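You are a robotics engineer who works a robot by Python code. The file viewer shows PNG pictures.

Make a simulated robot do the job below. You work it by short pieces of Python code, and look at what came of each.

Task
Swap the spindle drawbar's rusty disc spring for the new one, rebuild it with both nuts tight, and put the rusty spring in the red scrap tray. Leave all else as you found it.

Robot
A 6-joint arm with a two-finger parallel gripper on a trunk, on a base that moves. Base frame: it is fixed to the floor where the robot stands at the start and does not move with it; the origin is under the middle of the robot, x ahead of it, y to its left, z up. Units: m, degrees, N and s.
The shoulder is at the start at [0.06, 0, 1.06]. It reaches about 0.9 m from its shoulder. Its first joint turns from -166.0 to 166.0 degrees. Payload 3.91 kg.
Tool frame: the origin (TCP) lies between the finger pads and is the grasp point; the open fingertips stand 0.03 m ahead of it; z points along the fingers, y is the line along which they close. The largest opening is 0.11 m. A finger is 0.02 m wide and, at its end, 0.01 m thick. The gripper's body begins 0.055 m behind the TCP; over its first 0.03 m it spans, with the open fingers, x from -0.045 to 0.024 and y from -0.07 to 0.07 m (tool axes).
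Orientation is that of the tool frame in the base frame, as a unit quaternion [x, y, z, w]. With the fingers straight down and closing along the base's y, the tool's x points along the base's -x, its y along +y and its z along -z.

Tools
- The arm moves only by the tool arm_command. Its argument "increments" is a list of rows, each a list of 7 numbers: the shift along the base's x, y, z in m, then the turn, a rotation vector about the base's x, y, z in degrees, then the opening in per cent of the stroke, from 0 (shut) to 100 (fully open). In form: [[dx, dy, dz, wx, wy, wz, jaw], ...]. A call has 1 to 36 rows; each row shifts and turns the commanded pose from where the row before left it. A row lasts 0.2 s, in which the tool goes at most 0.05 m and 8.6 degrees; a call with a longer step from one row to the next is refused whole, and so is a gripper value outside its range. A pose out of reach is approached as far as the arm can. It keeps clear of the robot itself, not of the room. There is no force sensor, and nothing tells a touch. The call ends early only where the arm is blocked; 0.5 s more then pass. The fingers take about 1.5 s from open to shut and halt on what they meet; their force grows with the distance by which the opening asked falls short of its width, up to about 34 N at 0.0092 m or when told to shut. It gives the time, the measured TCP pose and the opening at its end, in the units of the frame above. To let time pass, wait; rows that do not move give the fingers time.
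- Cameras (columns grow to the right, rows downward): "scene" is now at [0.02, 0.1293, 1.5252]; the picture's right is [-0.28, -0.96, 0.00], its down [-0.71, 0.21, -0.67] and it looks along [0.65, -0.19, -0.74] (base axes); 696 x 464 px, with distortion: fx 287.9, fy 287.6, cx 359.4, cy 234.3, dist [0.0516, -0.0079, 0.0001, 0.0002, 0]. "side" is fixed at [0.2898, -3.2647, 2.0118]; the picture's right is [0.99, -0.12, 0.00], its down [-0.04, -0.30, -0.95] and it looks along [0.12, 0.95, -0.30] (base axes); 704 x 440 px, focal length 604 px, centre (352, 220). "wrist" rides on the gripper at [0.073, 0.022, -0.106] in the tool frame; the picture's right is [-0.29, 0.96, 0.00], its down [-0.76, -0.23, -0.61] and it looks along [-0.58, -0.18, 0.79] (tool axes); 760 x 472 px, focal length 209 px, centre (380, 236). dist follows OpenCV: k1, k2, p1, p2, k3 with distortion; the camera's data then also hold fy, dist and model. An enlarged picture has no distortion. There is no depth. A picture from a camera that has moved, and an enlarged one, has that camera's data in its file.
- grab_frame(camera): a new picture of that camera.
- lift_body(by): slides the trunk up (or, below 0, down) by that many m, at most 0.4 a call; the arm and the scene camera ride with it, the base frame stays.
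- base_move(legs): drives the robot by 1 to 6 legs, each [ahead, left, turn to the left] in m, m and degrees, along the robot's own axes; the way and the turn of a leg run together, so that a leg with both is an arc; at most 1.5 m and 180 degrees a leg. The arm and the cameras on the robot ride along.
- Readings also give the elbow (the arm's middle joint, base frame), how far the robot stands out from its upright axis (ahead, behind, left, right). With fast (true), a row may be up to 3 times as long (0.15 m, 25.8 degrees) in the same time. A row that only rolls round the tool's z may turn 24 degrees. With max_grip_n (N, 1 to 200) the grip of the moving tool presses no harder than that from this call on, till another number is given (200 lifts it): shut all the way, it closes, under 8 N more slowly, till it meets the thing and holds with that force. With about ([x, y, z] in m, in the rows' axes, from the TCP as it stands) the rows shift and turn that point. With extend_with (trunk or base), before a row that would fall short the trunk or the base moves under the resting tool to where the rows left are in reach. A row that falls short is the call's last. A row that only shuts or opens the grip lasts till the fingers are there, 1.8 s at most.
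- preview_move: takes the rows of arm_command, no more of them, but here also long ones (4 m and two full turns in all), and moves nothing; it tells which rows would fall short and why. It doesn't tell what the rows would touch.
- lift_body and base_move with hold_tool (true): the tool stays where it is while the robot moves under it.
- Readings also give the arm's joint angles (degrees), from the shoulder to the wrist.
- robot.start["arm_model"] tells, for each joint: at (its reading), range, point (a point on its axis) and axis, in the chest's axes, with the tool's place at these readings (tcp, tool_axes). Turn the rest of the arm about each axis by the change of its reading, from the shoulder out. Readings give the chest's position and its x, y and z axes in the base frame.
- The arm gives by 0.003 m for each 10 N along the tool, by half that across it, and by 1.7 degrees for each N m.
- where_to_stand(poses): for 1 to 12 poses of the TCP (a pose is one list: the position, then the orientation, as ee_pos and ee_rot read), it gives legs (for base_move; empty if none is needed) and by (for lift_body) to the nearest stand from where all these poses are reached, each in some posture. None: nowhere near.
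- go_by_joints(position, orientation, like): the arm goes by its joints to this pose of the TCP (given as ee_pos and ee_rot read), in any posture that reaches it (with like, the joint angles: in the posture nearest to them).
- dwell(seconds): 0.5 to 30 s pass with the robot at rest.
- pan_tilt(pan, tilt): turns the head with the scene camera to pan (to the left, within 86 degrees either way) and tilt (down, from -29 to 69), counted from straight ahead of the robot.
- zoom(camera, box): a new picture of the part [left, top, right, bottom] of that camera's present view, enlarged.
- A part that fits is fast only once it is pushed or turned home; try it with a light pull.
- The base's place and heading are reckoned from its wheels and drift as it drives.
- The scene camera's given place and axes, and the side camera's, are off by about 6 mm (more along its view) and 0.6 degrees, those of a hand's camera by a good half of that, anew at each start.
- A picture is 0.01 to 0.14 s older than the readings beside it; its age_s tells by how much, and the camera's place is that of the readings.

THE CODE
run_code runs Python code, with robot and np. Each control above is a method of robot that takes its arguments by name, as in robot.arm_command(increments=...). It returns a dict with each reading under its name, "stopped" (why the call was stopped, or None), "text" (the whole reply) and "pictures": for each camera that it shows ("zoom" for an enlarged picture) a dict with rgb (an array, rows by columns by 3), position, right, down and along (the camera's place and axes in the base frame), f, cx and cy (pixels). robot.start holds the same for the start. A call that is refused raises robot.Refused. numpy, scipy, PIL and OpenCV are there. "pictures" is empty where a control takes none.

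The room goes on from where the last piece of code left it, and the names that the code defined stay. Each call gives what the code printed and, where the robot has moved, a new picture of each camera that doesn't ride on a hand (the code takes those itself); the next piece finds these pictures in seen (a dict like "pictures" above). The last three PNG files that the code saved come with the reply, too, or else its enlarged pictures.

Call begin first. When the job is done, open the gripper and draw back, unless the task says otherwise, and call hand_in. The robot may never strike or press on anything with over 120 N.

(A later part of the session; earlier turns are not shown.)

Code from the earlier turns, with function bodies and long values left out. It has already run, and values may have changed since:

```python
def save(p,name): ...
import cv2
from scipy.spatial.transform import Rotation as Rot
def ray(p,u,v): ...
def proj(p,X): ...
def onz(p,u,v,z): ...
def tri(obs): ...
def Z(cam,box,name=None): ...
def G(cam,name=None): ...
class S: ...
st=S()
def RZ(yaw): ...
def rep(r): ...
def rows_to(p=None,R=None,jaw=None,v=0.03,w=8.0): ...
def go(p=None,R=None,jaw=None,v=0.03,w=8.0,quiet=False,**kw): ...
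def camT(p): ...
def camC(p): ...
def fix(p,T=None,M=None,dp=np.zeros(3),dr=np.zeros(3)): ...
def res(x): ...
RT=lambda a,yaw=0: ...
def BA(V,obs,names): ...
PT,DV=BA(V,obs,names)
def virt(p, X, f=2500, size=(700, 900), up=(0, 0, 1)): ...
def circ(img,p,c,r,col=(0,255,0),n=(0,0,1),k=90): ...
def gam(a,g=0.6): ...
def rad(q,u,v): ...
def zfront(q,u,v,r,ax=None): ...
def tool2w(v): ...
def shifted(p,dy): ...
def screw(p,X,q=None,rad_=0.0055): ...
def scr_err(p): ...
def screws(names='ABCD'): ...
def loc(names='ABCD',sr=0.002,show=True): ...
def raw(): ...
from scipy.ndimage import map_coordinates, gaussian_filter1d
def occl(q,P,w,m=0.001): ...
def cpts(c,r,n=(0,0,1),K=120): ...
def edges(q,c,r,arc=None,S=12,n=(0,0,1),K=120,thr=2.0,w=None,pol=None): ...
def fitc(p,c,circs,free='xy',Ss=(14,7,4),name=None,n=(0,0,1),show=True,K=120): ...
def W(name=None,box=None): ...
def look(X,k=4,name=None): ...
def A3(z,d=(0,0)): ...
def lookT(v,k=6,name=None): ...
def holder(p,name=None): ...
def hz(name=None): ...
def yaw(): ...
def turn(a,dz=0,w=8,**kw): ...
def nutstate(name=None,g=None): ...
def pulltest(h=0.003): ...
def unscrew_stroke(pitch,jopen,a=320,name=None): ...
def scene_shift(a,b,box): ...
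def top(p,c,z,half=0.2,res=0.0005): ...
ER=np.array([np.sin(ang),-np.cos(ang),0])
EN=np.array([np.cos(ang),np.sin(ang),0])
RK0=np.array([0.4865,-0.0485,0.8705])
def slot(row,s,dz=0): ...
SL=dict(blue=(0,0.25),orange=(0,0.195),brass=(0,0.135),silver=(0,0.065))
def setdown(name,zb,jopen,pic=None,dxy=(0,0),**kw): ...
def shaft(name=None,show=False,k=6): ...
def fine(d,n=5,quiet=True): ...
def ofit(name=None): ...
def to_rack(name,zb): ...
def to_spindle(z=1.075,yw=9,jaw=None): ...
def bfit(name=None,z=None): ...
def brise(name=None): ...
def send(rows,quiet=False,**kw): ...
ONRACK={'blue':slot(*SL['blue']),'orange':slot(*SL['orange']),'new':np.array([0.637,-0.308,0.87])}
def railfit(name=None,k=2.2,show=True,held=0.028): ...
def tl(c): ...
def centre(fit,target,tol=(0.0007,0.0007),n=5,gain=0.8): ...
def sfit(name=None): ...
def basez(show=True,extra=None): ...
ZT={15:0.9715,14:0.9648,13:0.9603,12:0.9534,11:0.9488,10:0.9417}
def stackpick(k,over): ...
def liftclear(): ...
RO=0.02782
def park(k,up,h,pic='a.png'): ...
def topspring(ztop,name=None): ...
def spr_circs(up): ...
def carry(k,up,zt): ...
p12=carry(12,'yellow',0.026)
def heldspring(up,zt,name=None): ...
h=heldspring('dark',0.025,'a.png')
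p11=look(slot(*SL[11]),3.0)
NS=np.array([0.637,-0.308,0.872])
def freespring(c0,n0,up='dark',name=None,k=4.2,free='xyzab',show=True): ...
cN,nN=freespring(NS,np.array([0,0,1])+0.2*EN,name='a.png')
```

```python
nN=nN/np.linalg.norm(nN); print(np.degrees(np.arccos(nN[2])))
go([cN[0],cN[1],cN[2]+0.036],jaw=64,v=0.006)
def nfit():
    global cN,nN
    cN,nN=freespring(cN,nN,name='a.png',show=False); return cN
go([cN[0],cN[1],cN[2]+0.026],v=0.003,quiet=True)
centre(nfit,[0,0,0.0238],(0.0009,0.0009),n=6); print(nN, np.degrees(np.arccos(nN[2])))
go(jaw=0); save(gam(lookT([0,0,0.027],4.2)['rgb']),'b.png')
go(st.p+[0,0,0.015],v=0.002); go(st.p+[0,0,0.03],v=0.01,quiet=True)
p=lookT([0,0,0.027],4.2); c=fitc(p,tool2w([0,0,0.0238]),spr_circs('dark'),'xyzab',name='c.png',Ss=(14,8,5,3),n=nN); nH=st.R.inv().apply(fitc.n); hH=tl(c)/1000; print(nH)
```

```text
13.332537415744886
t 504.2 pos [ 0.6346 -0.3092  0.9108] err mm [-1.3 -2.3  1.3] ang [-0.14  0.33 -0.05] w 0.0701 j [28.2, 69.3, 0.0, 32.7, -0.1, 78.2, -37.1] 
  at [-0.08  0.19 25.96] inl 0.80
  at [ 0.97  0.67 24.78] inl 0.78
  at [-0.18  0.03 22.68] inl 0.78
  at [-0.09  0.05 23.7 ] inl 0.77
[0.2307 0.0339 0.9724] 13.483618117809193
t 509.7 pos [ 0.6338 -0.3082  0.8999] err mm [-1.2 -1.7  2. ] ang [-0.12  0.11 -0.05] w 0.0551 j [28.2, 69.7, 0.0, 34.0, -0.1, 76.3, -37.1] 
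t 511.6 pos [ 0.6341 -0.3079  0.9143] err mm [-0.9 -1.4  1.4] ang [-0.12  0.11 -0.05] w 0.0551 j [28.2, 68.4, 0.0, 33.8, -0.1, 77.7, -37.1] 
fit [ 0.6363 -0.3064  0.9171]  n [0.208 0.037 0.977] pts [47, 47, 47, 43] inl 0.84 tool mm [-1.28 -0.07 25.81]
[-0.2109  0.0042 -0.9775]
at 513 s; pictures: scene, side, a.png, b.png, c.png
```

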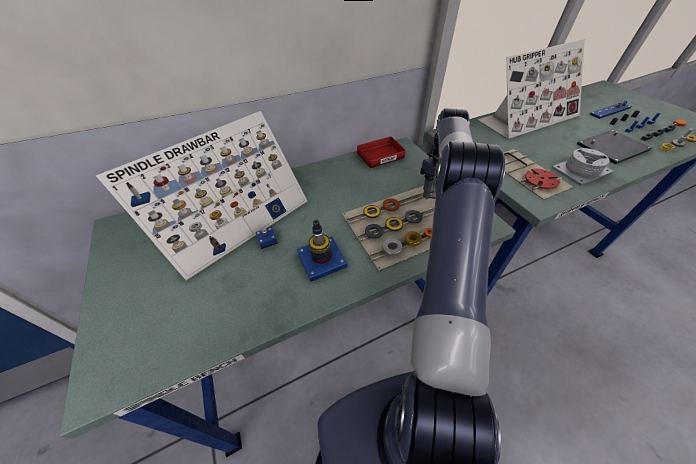

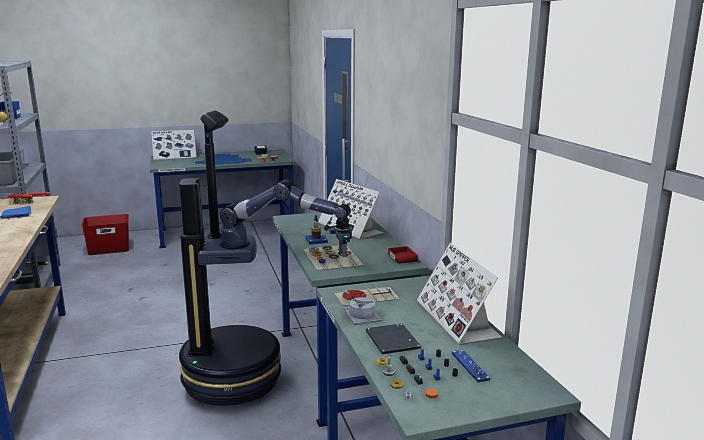

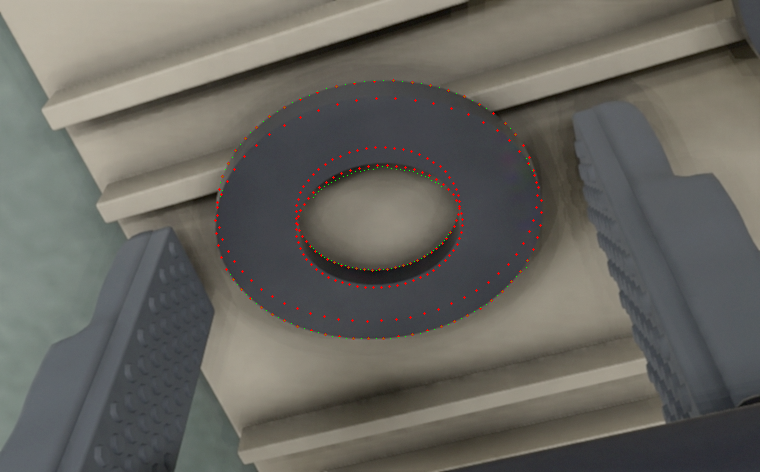

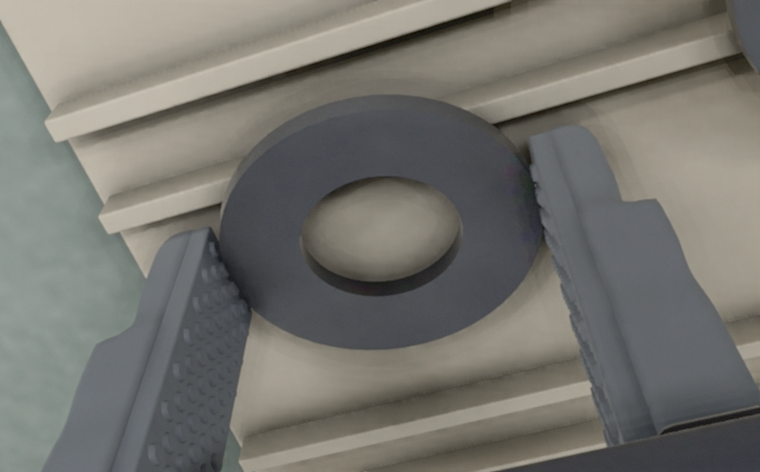

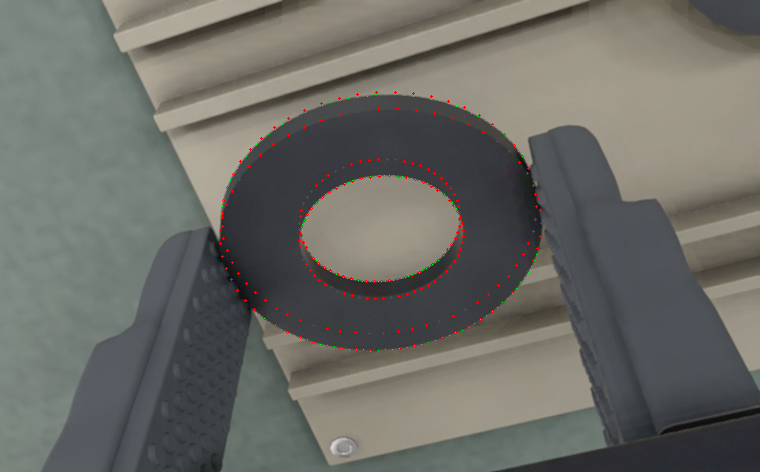

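```python
for up in ('dark','yellow'):
    fitc(p,tool2w([0,0,0.0245]),spr_circs(up),'xyzab',Ss=(14,8,5,3),n=nN)
SL['new']=(1,0.265); del ONRACK['new']
hH=np.array([-0.0009,0,0.025])
Rl=RZ(99)*Rot.from_euler('y',-12.5,degrees=True); print(Rl.apply(nH))
if Rl.apply(nH)[2]<0.99: Rl=RZ(99)*Rot.from_euler('y',12.5,degrees=True); print(Rl.apply(nH))
t=slot(1,0.265)
go([t[0],t[1],0.945],RZ(99),w=7,quiet=True)
go(t+[0,0,0.00565+0.02]-Rl.apply(hH),Rl,v=0.006,w=3)
go(t+[0,0,0.00565+0.007]-Rl.apply(hH),v=0.003)
dn,z=railfit('a.png')
c,n=freespring(tool2w(hH),np.array([0,0,1.]),name='b.png')
```

```text
fit [ 0.6363 -0.3064  0.9171]  n [0.208 0.037 0.977] pts [47, 47, 47, 43] inl 0.84 tool mm [-1.28 -0.07 25.81]
fit [ 0.6339 -0.3061  0.9192]  n [0.179 0.04  0.983] pts [49, 1, 47, 0] inl 0.97 tool mm [ 1.02  0.54 23.67]
[-0.0033 -0.0062  1.    ]
t 517.2 pos [ 0.6073 -0.3062  0.9214] err mm [-0.7 -2.3  1. ] ang [ 0.05 -0.01  0.06] w 0.0551 j [32.3, 69.2, 0.0, 31.9, 9.5, 87.1, -132.5] 
t 519.1 pos [ 0.6046 -0.304   0.9086] err mm [-3.4 -0.1  1.2] ang [ 0.05 -0.01  0.06] w 0.0551 j [32.3, 69.9, 0.0, 32.8, 9.4, 85.5, -132.8] 
rails(6): score 390 offset 1.4 mm top z 0.8706
spring [ 0.607  -0.2974  0.8831] n [-0.004  0.013  1.   ] tilt 0.8 rack n,s: 0.0800 0.2647 inl 0.82 107
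at 519 s; pictures: scene, side, a.png, b.png
```

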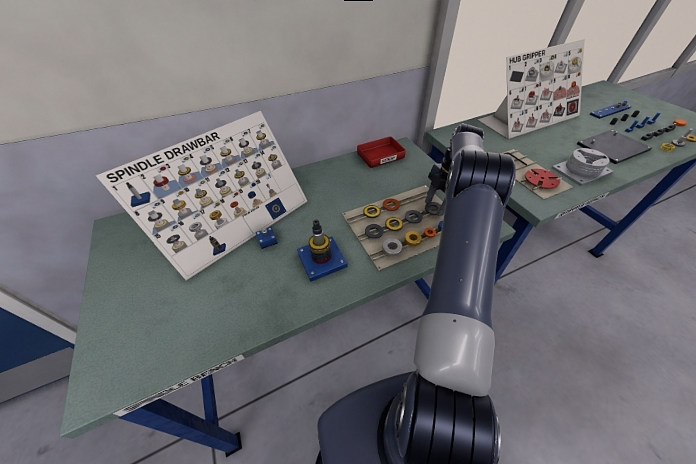

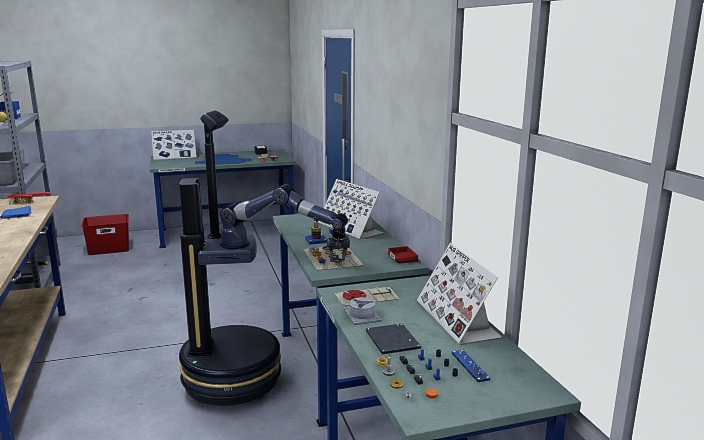

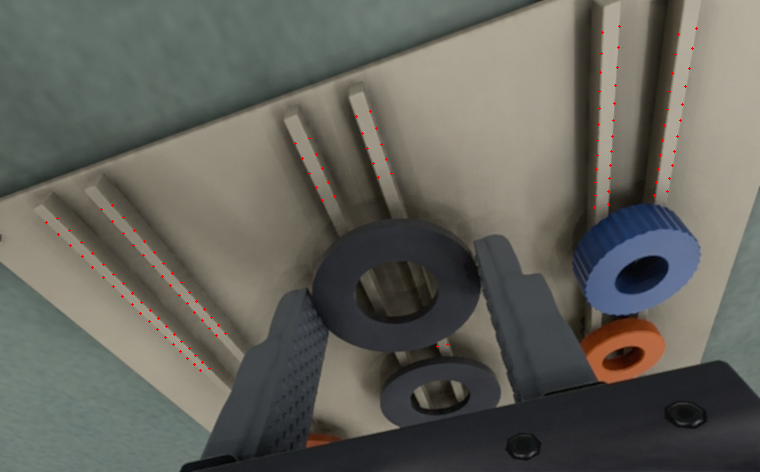

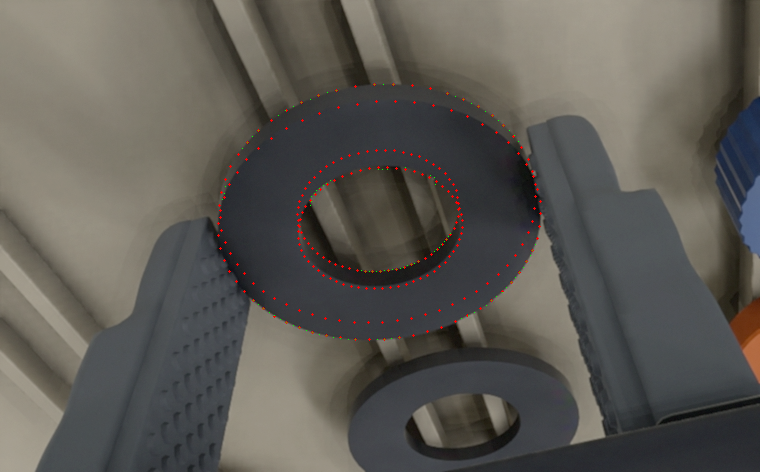

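```python
go(st.p+EN*0.0012+[0,0,-0.005],v=0.002,quiet=True); dn,z=railfit()
go(st.p+[0,0,(z+0.00565-0.0003)-tool2w(hH)[2]],v=0.001); railfit()
go(jaw=63); go(st.p+[0,0,0.02],v=0.005,quiet=True)
ONRACK['new']=slot(1,0.265)
go(slot(1,0.265,0.05),RZ(99),w=3)
def rackspring(k,up,name=None):
    """centre of the rim's top edge; height from the rails, which it lies on"""
    dn,z=railfit(show=False); zt=z+(0.00565 if up=='dark' else 0.0045)
    c0=rackspring.c.get(k,slot(*SL[k])).copy(); c0[2]=zt
    p=look(c0,4.2); cc=[ci for ci in spr_circs(up)][:2]
    c=fitc(p,c0,cc,'xy',show=False,Ss=(24,12,6,4),name=name); inl=fitc.inl
    c2=fitc(p,c,spr_circs(up),'xyz',show=False,Ss=(5,3)); print('   z by rails %.4f, by size %.4f (inl %.2f)'%(zt,c2[2],fitc.inl)); fitc.inl=inl
    rackspring.c[k]=c; return c
rackspring.c={}
def pickspring(k,up,over):
    c=rackspring(k,up); go([c[0],c[1],c[2]+0.0295-over+0.001],v=0.004,quiet=True)
    centre(lambda:rackspring(k,up,'a.png'),[0,0,0.0295-over],(0.0007,0.0006),n=7)
    go(jaw=0); go(st.p+[0,0,0.01],v=0.002,quiet=True); go(st.p+[0,0,0.04],v=0.01,quiet=True); ONRACK.pop(k,None)
    return heldspring(up,0.0295-over,'b.png')
h=pickspring('new','dark',0.0052)
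```

```text
rails(6): score 387 offset 0.5 mm top z 0.8708
t 520.8 pos [ 0.6079 -0.3053  0.9028] err mm [-1.3 -1.6  2.4] ang [ 0.05 -0.01  0.06] w 0.0551 j [32.2, 70.6, 0.0, 32.5, 9.5, 85.1, -132.7] 
rails(6): score 379 offset 0.8 mm top z 0.8698
t 521.4 pos [ 0.6075 -0.3045  0.9018] err mm [-1.7 -0.8  1.4] ang [ 0.05 -0.01  0.06] w 0.0699 j [32.2, 70.8, 0.0, 32.3, 9.5, 85.2, -132.7] 
t 524.1 pos [ 0.6058 -0.2989  0.9226] err mm [-1.2 -1.2  2.1] ang [ 0.26 -0.22 -0.08] w 0.0699 j [28.8, 62.3, 0.0, 44.7, 0.3, 72.9, -127.9] 
   z by rails 0.8755, by size 0.8758 (inl 0.88)
   z by rails 0.8760, by size 0.8765 (inl 0.85)
  at [-0.2   0.03 24.65] inl 0.80
t 526.5 pos [ 0.6064 -0.2965  0.9036] err mm [-1.6  0.4  2.9] ang [-0.17  0.15 -0.08] w 0.0550 j [28.5, 64.0, 0.0, 45.0, -0.2, 71.0, -127.4] 
held [ 0.25 -0.03 24.65] tilt x 0.8 y 0.1 deg inl 0.99
at 529 s; pictures: scene, side, a.png, b.png
```

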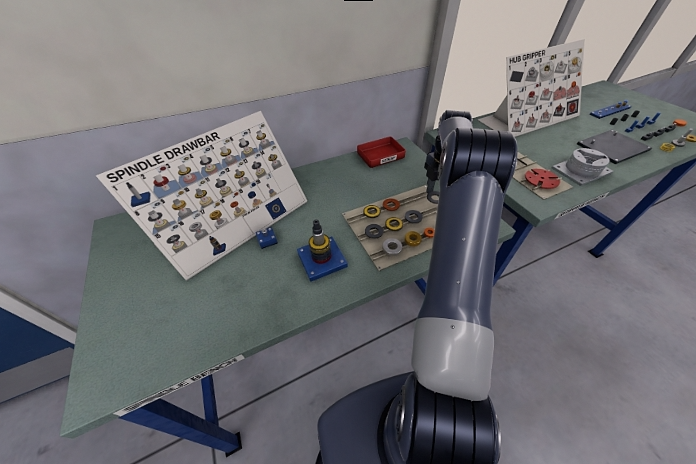

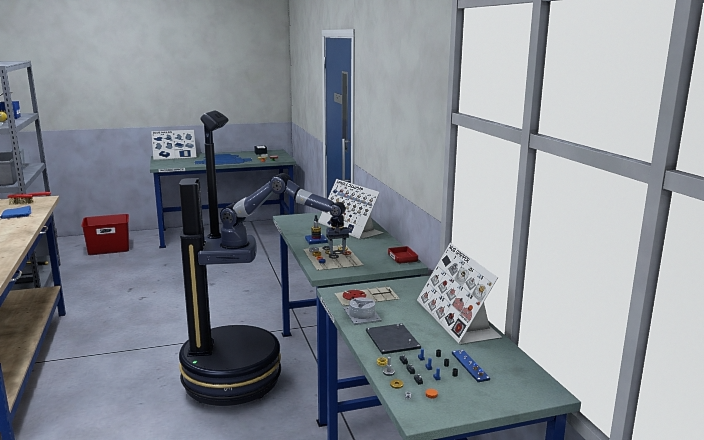

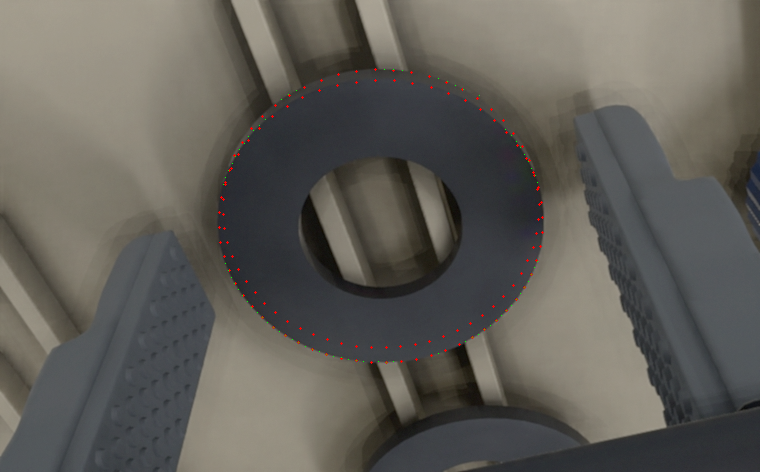

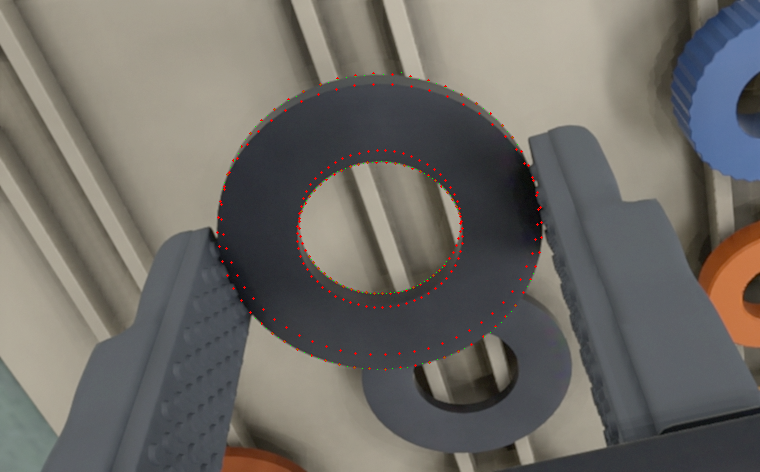

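```python
def axis_at(zt,name=None):
    """the shaft's axis in the commanded frame, at the height of tool-frame zt; and the hand's true height offset"""
    d=basez(show=False); axis_at.dz=d[2]
    p=look(A3(1.005),5.5); c0=PT['S']-d[:3]
    c=fitc(p,c0,[(0,0.00803,(0,180)),(0,0.0032,(0,180))],'xy',name=name,show=False)
    return np.array([c[0],c[1],st.p[2]-zt])
def over_shaft(h):
    to_spindle(1.06,9); go(np.r_[(A3(0)-st.R.apply([h[0],h[1],0]))[:2]+[-0.0005,-0.0003],1.052],v=0.004,quiet=True)
def align(h,tol=0.0005,n=6,name='a.png'):
    c=centre(lambda:axis_at(h[2],name),h,(tol,1),n=n,gain=0.7); print('  cmd',st.p,'true-cmd z %.1f'%(axis_at.dz*1000))
over_shaft(h)
go([st.p[0],st.p[1],1.032],v=0.003,quiet=True); align(h,0.0008)
go([st.p[0],st.p[1],1.0145],v=0.002,quiet=True); align(h)
s=Z('scene',[295,212,343,252],'b.png')
```

```text
t 535.5 pos [0.525  0.0882 1.0603] err mm [-0.8  0.4  0.3] ang [ 0.12 -0.11 -0.05] w 0.0550 j [-10.5, 30.3, 0.0, 75.9, 0.1, 73.6, 1.5] 
  at [ 0.64 -0.82 24.65] inl 0.91
  at [ 0.23  0.63 24.65] inl 0.92
  cmd [0.5253 0.087  1.032 ] true-cmd z 0.5
  at [ 0.21  1.38 24.65] inl 0.90
  at [ 0.16  0.48 24.65] inl 0.91
  at [ 0.2  -0.45 24.65] inl 0.94
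  cmd [0.5252 0.0884 1.0145] true-cmd z 0.7
at 543 s; pictures: scene, side, a.png, b.png
```

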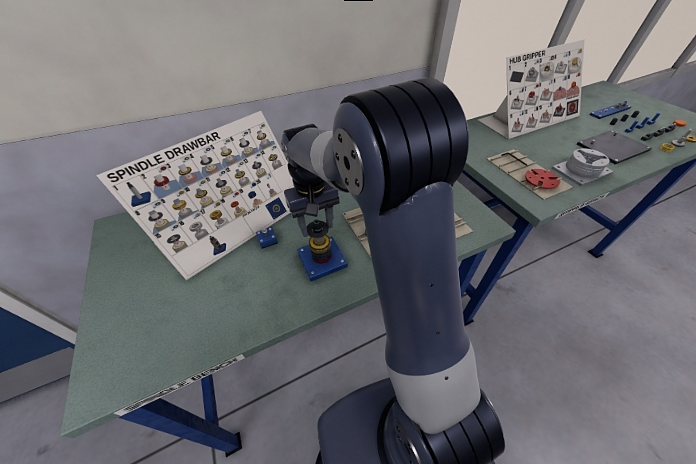

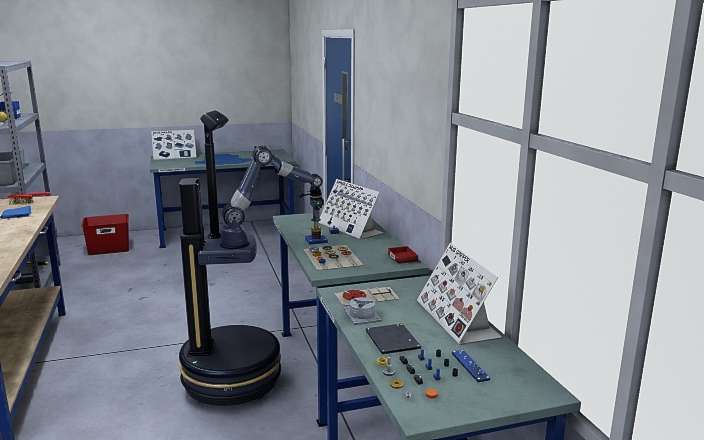

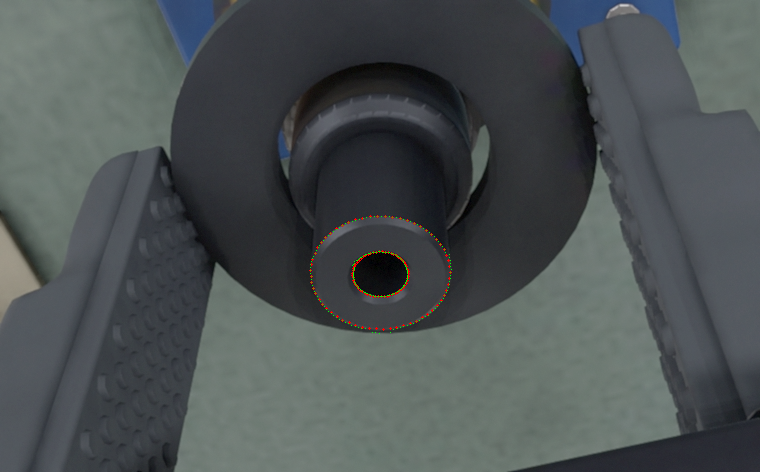

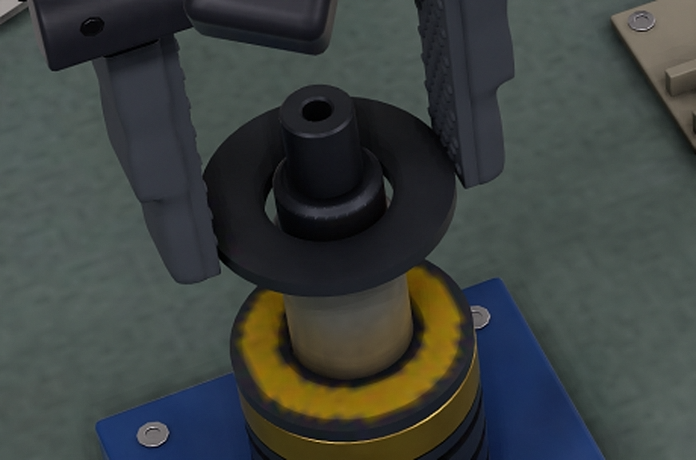

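```python
def tiltnow(h,name=None):
    p=lookT([0,0,0.027],4.2); q=fix(p); c=tool2w(h); best=[]
    sm=cv2.GaussianBlur(255*(p['rgb'].astype(np.float32)/255)**0.6,(0,0),1.0)
    for a in np.arange(-14,14.1,0.5):
        n=st.R.apply(Rot.from_euler('y',-a,degrees=True).apply([0,0,-1])); sc=[]
        for dz,arc in [(0,(105,148)),(-0.0045,(0,70))]:
            Pi,rd=cpts(c+dz*n,RO-0.0004,n); Po,_=cpts(c+dz*n,RO+0.0004,n)
            tc=q['position']-c; tc-=(tc@n)*n; tc/=np.linalg.norm(tc); ang=np.degrees(np.arccos(np.clip(rd@tc,-1,1)))
            ok=(ang>=arc[0])&(ang<=arc[1])&~occl(q,Po,p['w'],0.0015); ui,uo=proj(q,Pi[ok]),proj(q,Po[ok])
            d=np.stack([map_coordinates(sm[...,k],[uo[:,1],uo[:,0]],order=1)-map_coordinates(sm[...,k],[ui[:,1],ui[:,0]],order=1) for k in range(3)],1)
            sc.append(np.mean(np.minimum(np.linalg.norm(d,axis=1),40)))
        best.append((sum(sc),a,n))
    b=max(best,key=lambda x:x[0])
    if name:
        im=gam(p['rgb']).copy(); circ(im,q,c,RO,(255,0,0),b[2],40); save(im,name)
    return b[1]
def slide(h,ztop,steps,v=0.001,lim=0.0025):
    """lower till the rim's top edge is at ztop (true height)"""
    zt=ztop+h[2]; i=0; dz=0.0005
    while True:
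        step=steps[min(i,len(steps)-1)]; i+=1
        rest=st.p[2]+dz-zt
        if rest<0.0005: return True
        go(st.p-[0,0,min(step,rest)],v=v,quiet=True); d=basez(show=False); dz=d[2]; t=tiltnow(h,'b.png')
        print('  rim top %.4f  true-cmd'%(st.p[2]+dz-h[2]),np.round(d[:3]*1000,1),'tilt',t)
        if dz>lim or abs(t)>9: print('  HALT'); return False
go([0.5252,0.0880,st.p[2]],quiet=True)
print(tiltnow(h))
ok=slide(h,0.975,[0.004,0.003,0.003,0.005]); s=Z('scene',[295,212,343,252],'c.png')
```

```text
0.0
  rim top 0.9863  true-cmd [0.1 0.5 0.4] tilt 0.0
  rim top 0.9829  true-cmd [ 0.3 -0.6  0. ] tilt 0.0
  rim top 0.9815  true-cmd [ 0.4 -0.5  1.7] tilt 0.0
  rim top 0.9752  true-cmd [ 0.4 -0.5  0.4] tilt 2.5
at 548 s; pictures: scene, side, b.png, c.png
```

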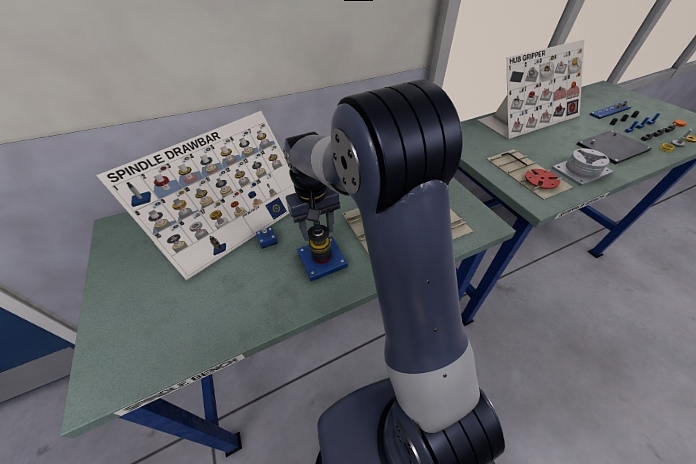

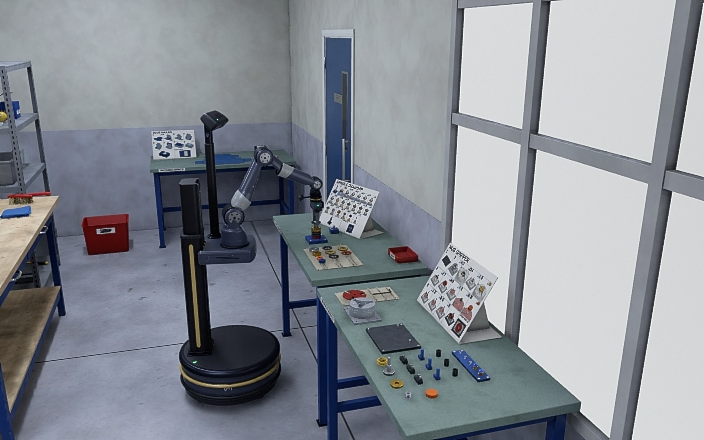

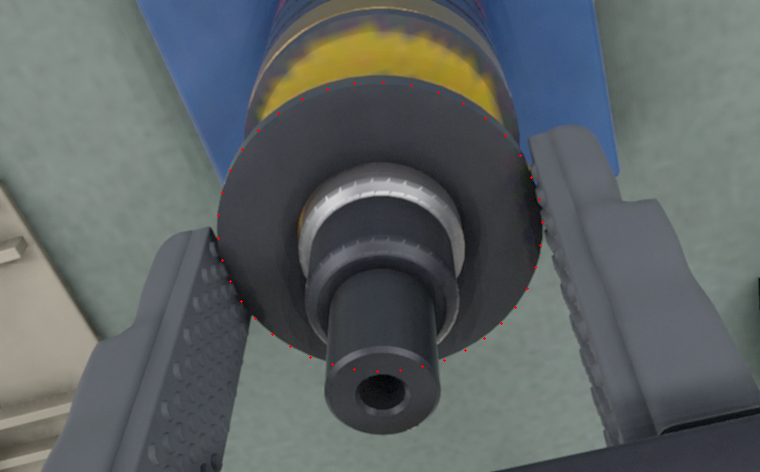

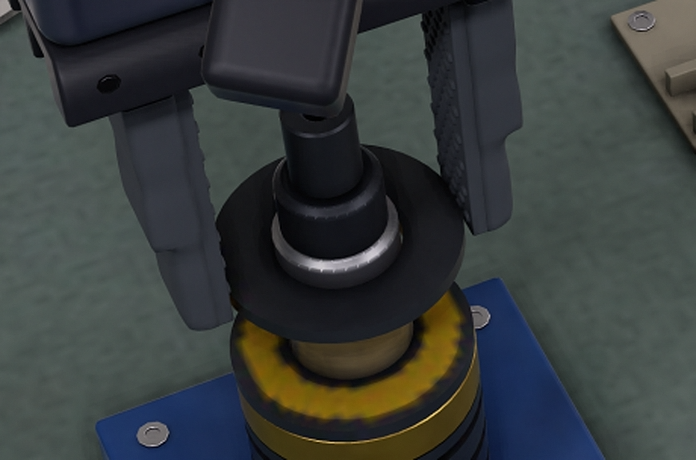

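```python
ok=slide(h,ZT[11]+0.0003,[0.006],v=0.0015)
def release(jaw=64,name='c.png'):
    s=Z('scene',[295,218,343,258]); go(jaw=jaw); go(st.p+[0,0,0.012],v=0.004,quiet=True); go(A3(1.07),v=0.012,quiet=True); s2=Z('scene',[295,218,343,258])
    save(np.vstack([gam(s['rgb']),gam(s2['rgb'])]),name); return s2
if ok: sS11=release()
```

```text
rim top 0.9695  true-cmd [ 0.1 -0.4  0.7] tilt 0.5
  rim top 0.9637  true-cmd [ 0.3 -0.2  0.9] tilt -0.5
  rim top 0.9573  true-cmd [ 0.3 -0.2  0.5] tilt 0.0
  rim top 0.9511  true-cmd [ 0.2 -0.3  0.2] tilt 0.0
  rim top 0.9496  true-cmd [ 0.2 -0.4  0.8] tilt -0.5
  rim top 0.9487  true-cmd [ 0.2 -0.4  0.4] tilt -0.5
t 553.9 pos [0.5225 0.087  0.9741] err mm [-2.7 -1.   1.1] ang [ 0.02 -0.23 -0.05] w 0.0700 j [-10.5, 36.3, 0.0, 82.9, 0.1, 60.5, 1.5]
at 557 s; pictures: scene, side, b.png, c.png
```

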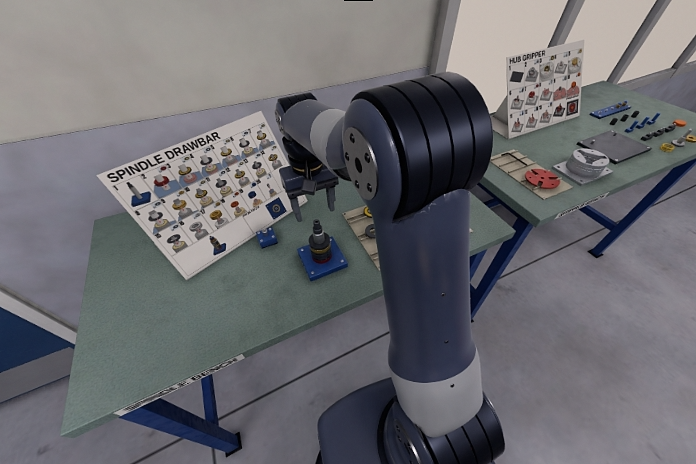

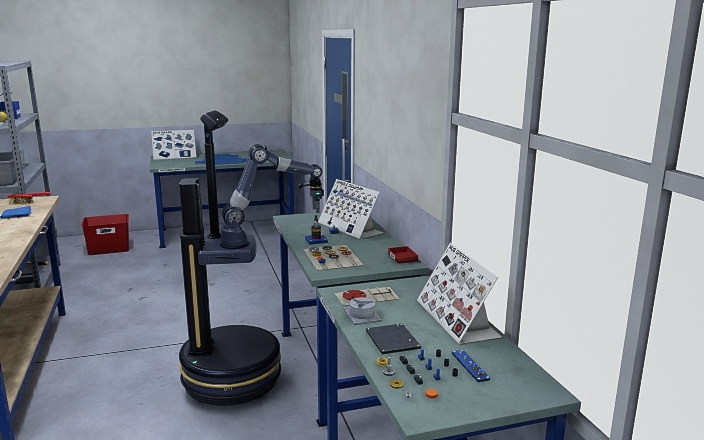

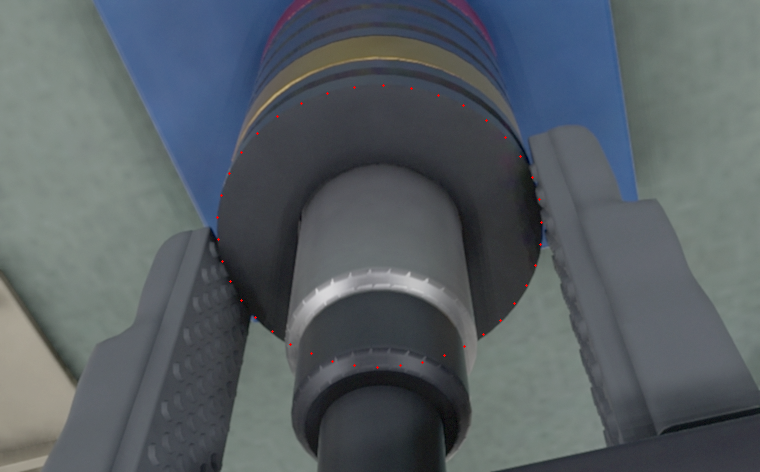

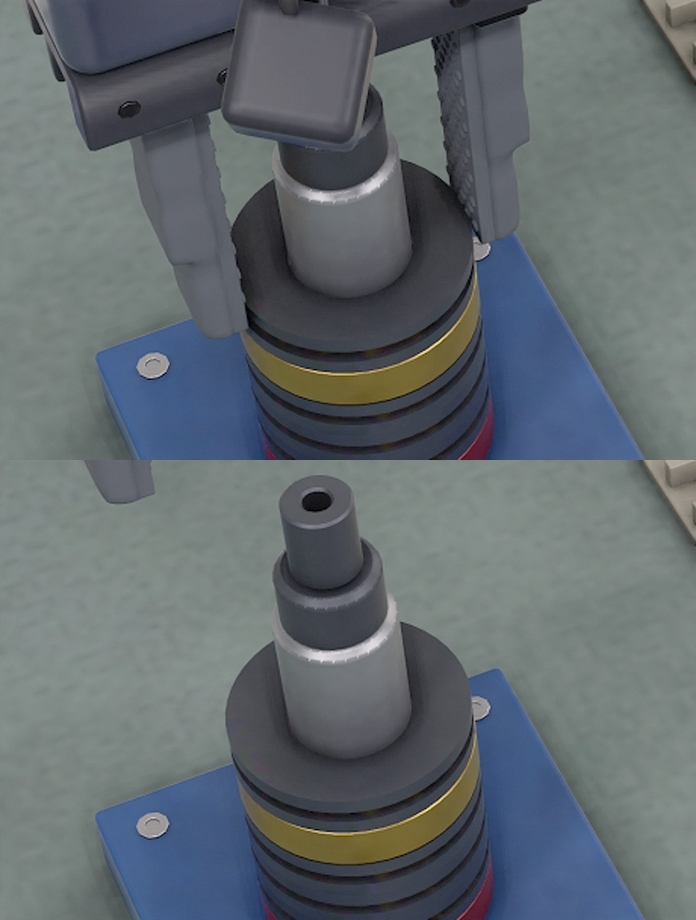

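```python
def to_slot(k,jaw,z=0.05):
    t=slot(*SL[k])
    go([st.p[0],st.p[1],max(st.p[2],1.07)],quiet=True)
    go([0.53,-0.05,1.075],RZ(50),quiet=True,v=0.025); go([t[0],t[1],1.0],RZ(99),jaw=jaw,quiet=True,v=0.025)
    go(t+[0,0,z+0.02],v=0.02,quiet=True); go(t+[0,0,z],v=0.007)
def mount(k,h,extra=0.0003):
    over_shaft(h)
    go([st.p[0],st.p[1],1.032],v=0.003,quiet=True); align(h,0.0012,3)
    go([st.p[0],st.p[1],0.9903+h[2]],v=0.002,quiet=True); align(h)
    nom=(np.array([0.5250,0.0879,0])-st.R.apply([h[0],h[1],0]))[:2]; print('  nominal',nom)
    xy=0.5*(st.p[:2]+nom); go([xy[0],xy[1],st.p[2]],quiet=True)
    return slide(h,ZT[k]+extra,[0.004,0.003,0.003,0.005,0.006])
to_slot(12,62); h=pickspring(12,'yellow',0.0043)
```

```text
t 562.9 pos [ 0.6566 -0.1091  0.9212] err mm [-1.2 -1.7  0.7] ang [-0.15 -0.17 -0.08] w 0.0686 j [10.4, 59.7, 0.0, 50.1, -0.1, 70.0, -109.2] 
   z by rails 0.8761, by size 0.8760 (inl 0.80)
   z by rails 0.8757, by size 0.8756 (inl 0.76)
  at [ 0.31 -0.53 26.6 ] inl 0.89
   z by rails 0.8763, by size 0.8761 (inl 0.75)
  at [-0.48  0.93 24.9 ] inl 0.87
   z by rails 0.8757, by size 0.8755 (inl 0.75)
  at [-0.06 -0.47 25.5 ] inl 0.86
t 567.4 pos [ 0.6564 -0.1073  0.902 ] err mm [-0.9 -1.5  0.8] ang [-0.16 -0.01 -0.08] w 0.0547 j [10.2, 61.1, 0.0, 50.9, -0.2, 68.0, -109.0] 
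held [ 0.34  0.13 25.08] tilt x -0.7 y -0.2 deg inl 0.79
at 570 s; pictures: scene, side, a.png, b.png
```

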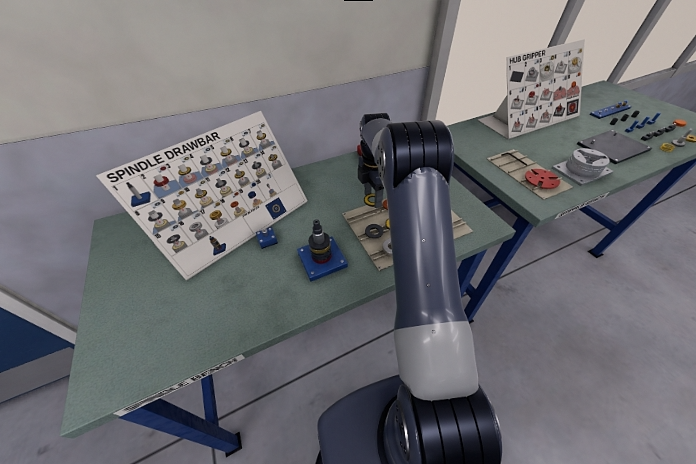

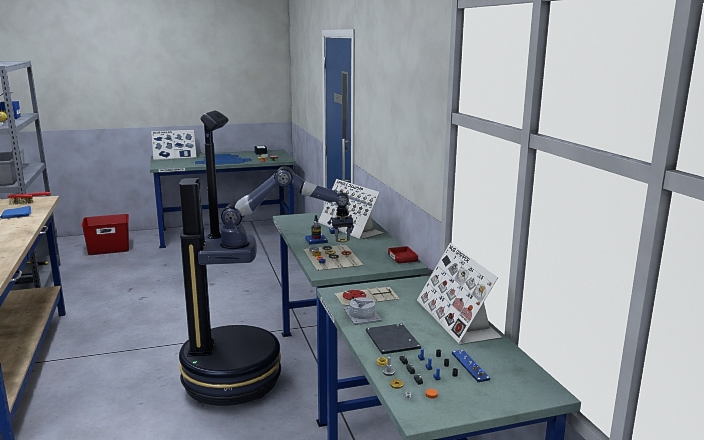

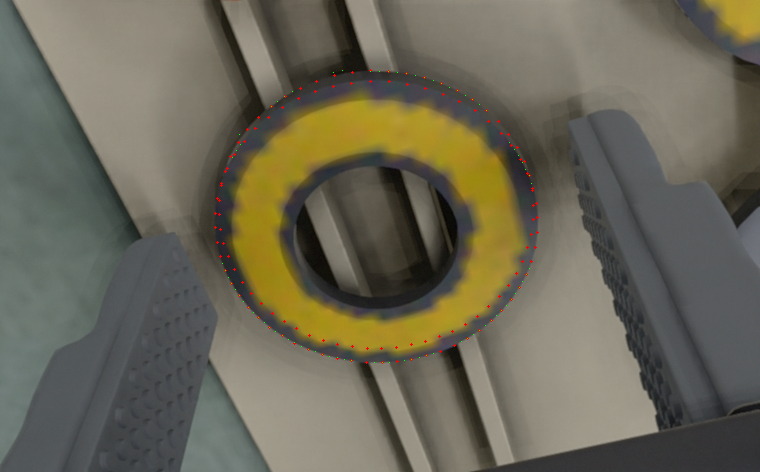

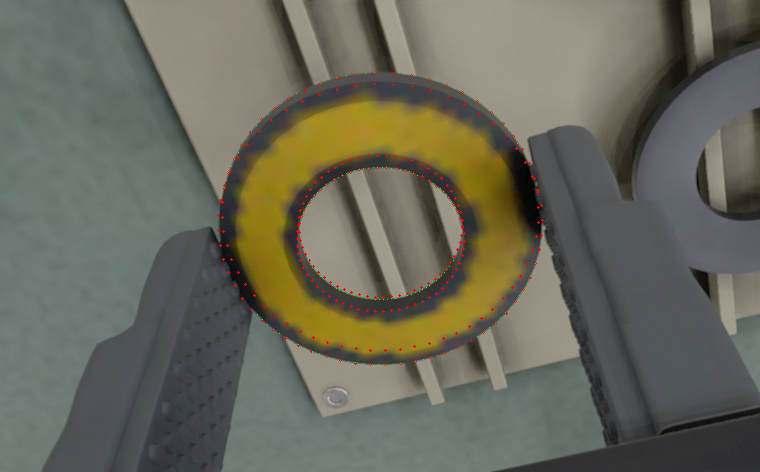

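```python
ok=mount(12,h,0.0006)
if ok: sS12=release()
```

```text
t 574.7 pos [0.524  0.0882 1.0625] err mm [-1.8  0.4  2.5] ang [-0.02  0.23  0.06] w 0.0547 j [-10.6, 30.3, 0.0, 75.7, 0.0, 74.2, 1.6] 
  at [ 0.46  0.35 25.08] inl 0.86
  cmd [0.5257 0.0874 1.032 ] true-cmd z 0.4
  at [ 0.03  0.7  25.08] inl 0.81
  at [ 0.06  0.71 25.08] inl 0.82
  at [ 0.05 -0.23 25.08] inl 0.84
  cmd [0.5259 0.0882 1.0154] true-cmd z 0.7
  nominal [0.5254 0.0878]
  rim top 0.9865  true-cmd [0.1 0.2 0.2] tilt 0.5
  rim top 0.9839  true-cmd [-0.4 -0.8  0.6] tilt -1.0
  rim top 0.9809  true-cmd [-0.6 -0.8  0.6] tilt -1.5
  rim top 0.9762  true-cmd [-0.4 -0.6  0.8] tilt -1.0
  rim top 0.9703  true-cmd [-0.4 -0.5  0.9] tilt -1.0
  rim top 0.9643  true-cmd [-0.4 -0.4  1. ] tilt 0.5
  rim top 0.9588  true-cmd [-0.3 -0.7  1.4] tilt 0.0
  rim top 0.9533  true-cmd [-0.4 -0.6  0.8] tilt -2.0
t 591.8 pos [0.5257 0.0876 0.9785] err mm [ 0.1 -0.4  0.9] ang [-0.14  0.33  0.06] w 0.0711 j [-10.6, 36.5, 0.0, 81.9, -0.1, 61.9, 1.6]
at 595 s; pictures: scene, side, a.png, b.png, c.png
```

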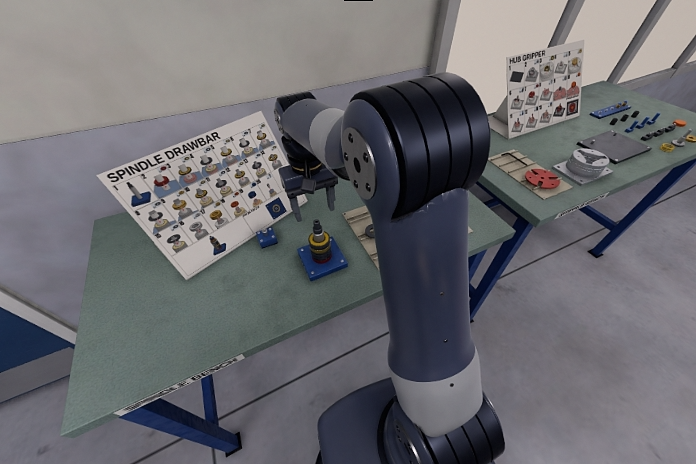

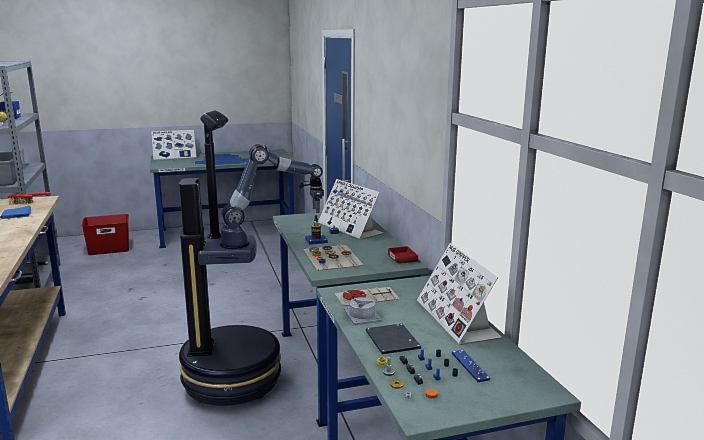

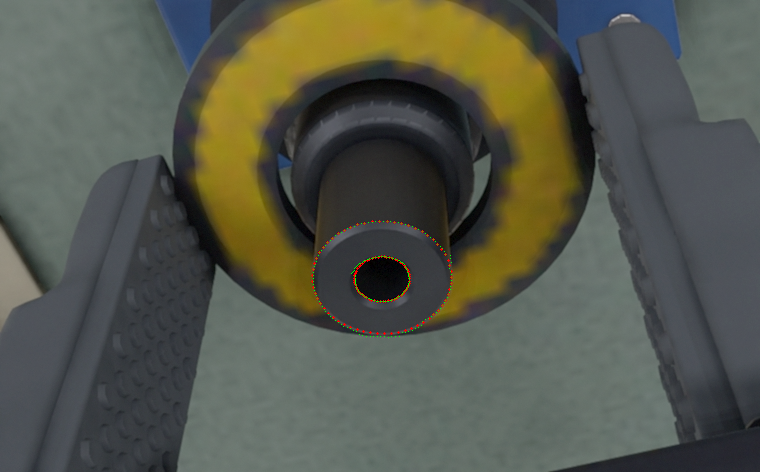

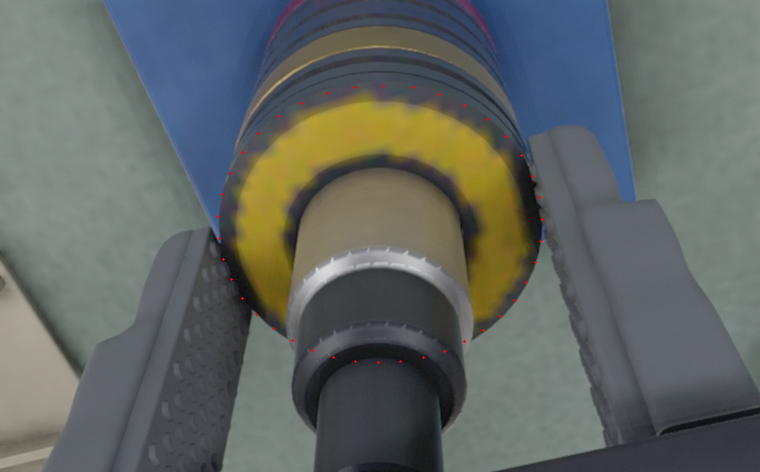

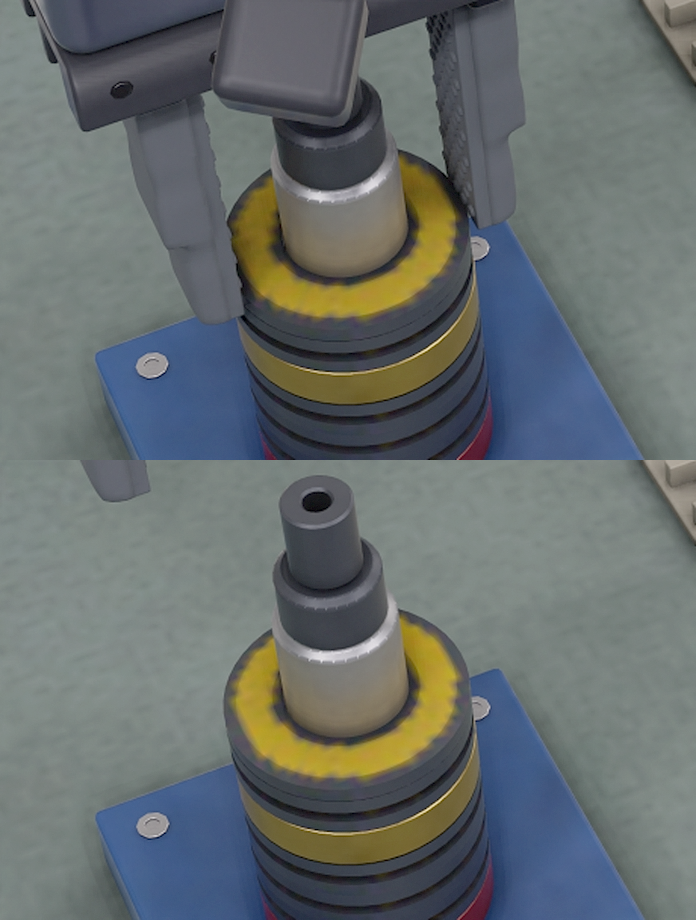

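```python
to_slot(13,62); h=pickspring(13,'dark',0.0052); assert fitc.inl>0.7 and abs(heldspring.tilt)<3
ok=mount(13,h,0.0003)
if ok: sS13=release()
```

```text
t 600.6 pos [ 0.5716 -0.0858  0.9219] err mm [-1.7 -0.4  1.4] ang [ 0.09 -0.07 -0.08] w 0.0679 j [9.7, 47.3, 0.0, 74.1, 0.0, 58.5, -108.7] 
   z by rails 0.8757, by size 0.8763 (inl 0.87)
   z by rails 0.8775, by size 0.8779 (inl 0.88)
  at [-0.01  0.56 23.45] inl 0.84
   z by rails 0.8765, by size 0.8769 (inl 0.88)
  at [ 0.34  0.49 25.15] inl 0.83
   z by rails 0.8763, by size 0.8767 (inl 0.91)
  at [-0.45 -0.39 24.65] inl 0.82
t 604.9 pos [ 0.5722 -0.086   0.9039] err mm [-0.7 -2.   3. ] ang [-0.01  0.16  0.08] w 0.0552 j [9.5, 49.3, 0.0, 74.4, -0.1, 56.3, -108.5] 
held [-0.62 -0.01 24.79] tilt x 0.6 y 0.2 deg inl 0.98
t 612.5 pos [0.5247 0.088  1.0623] err mm [-1.1  0.2  2.3] ang [-0.12  0.11  0.18] w 0.0552 j [-10.7, 30.3, 0.0, 75.8, 0.0, 73.9, 1.6] 
  at [-0.4   1.25 24.79] inl 0.90
  at [-0.47 -0.62 24.79] inl 0.91
  cmd [0.5244 0.0882 1.032 ] true-cmd z 0.9
  at [-0.75 -0.5  24.79] inl 0.87
  at [-0.65 -1.05 24.79] inl 0.86
  at [-1.23  0.33 24.79] inl 0.88
  at [-0.24 -0.22 24.79] inl 0.85
  cmd [0.525  0.0875 1.0151] true-cmd z 1.0
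  nominal [0.5244 0.0878]
  rim top 0.9867  true-cmd [ 0.9 -0.   0.4] tilt -0.5
  rim top 0.9836  true-cmd [-0.1 -0.4  0.3] tilt -0.5
  rim top 0.9812  true-cmd [-0.3 -0.4  0.9] tilt 2.0
  rim top 0.9770  true-cmd [-0.1 -0.5  1.7] tilt 1.5
  rim top 0.9709  true-cmd [-0.1 -0.4  1.6] tilt -1.0
  rim top 0.9641  true-cmd [-0.1 -0.5  0.8] tilt -0.5
  rim top 0.9605  true-cmd [-0.1 -0.2  0.7] tilt -1.0
t 630.7 pos [0.5243 0.0878 0.9861] err mm [-0.4  0.1  1.5] ang [-0.23 -0.02  0.18] w 0.0697 j [-10.7, 35.6, 0.0, 81.9, -0.1, 62.6, 1.7]
at 634 s; pictures: scene, side, a.png, b.png, c.png
```

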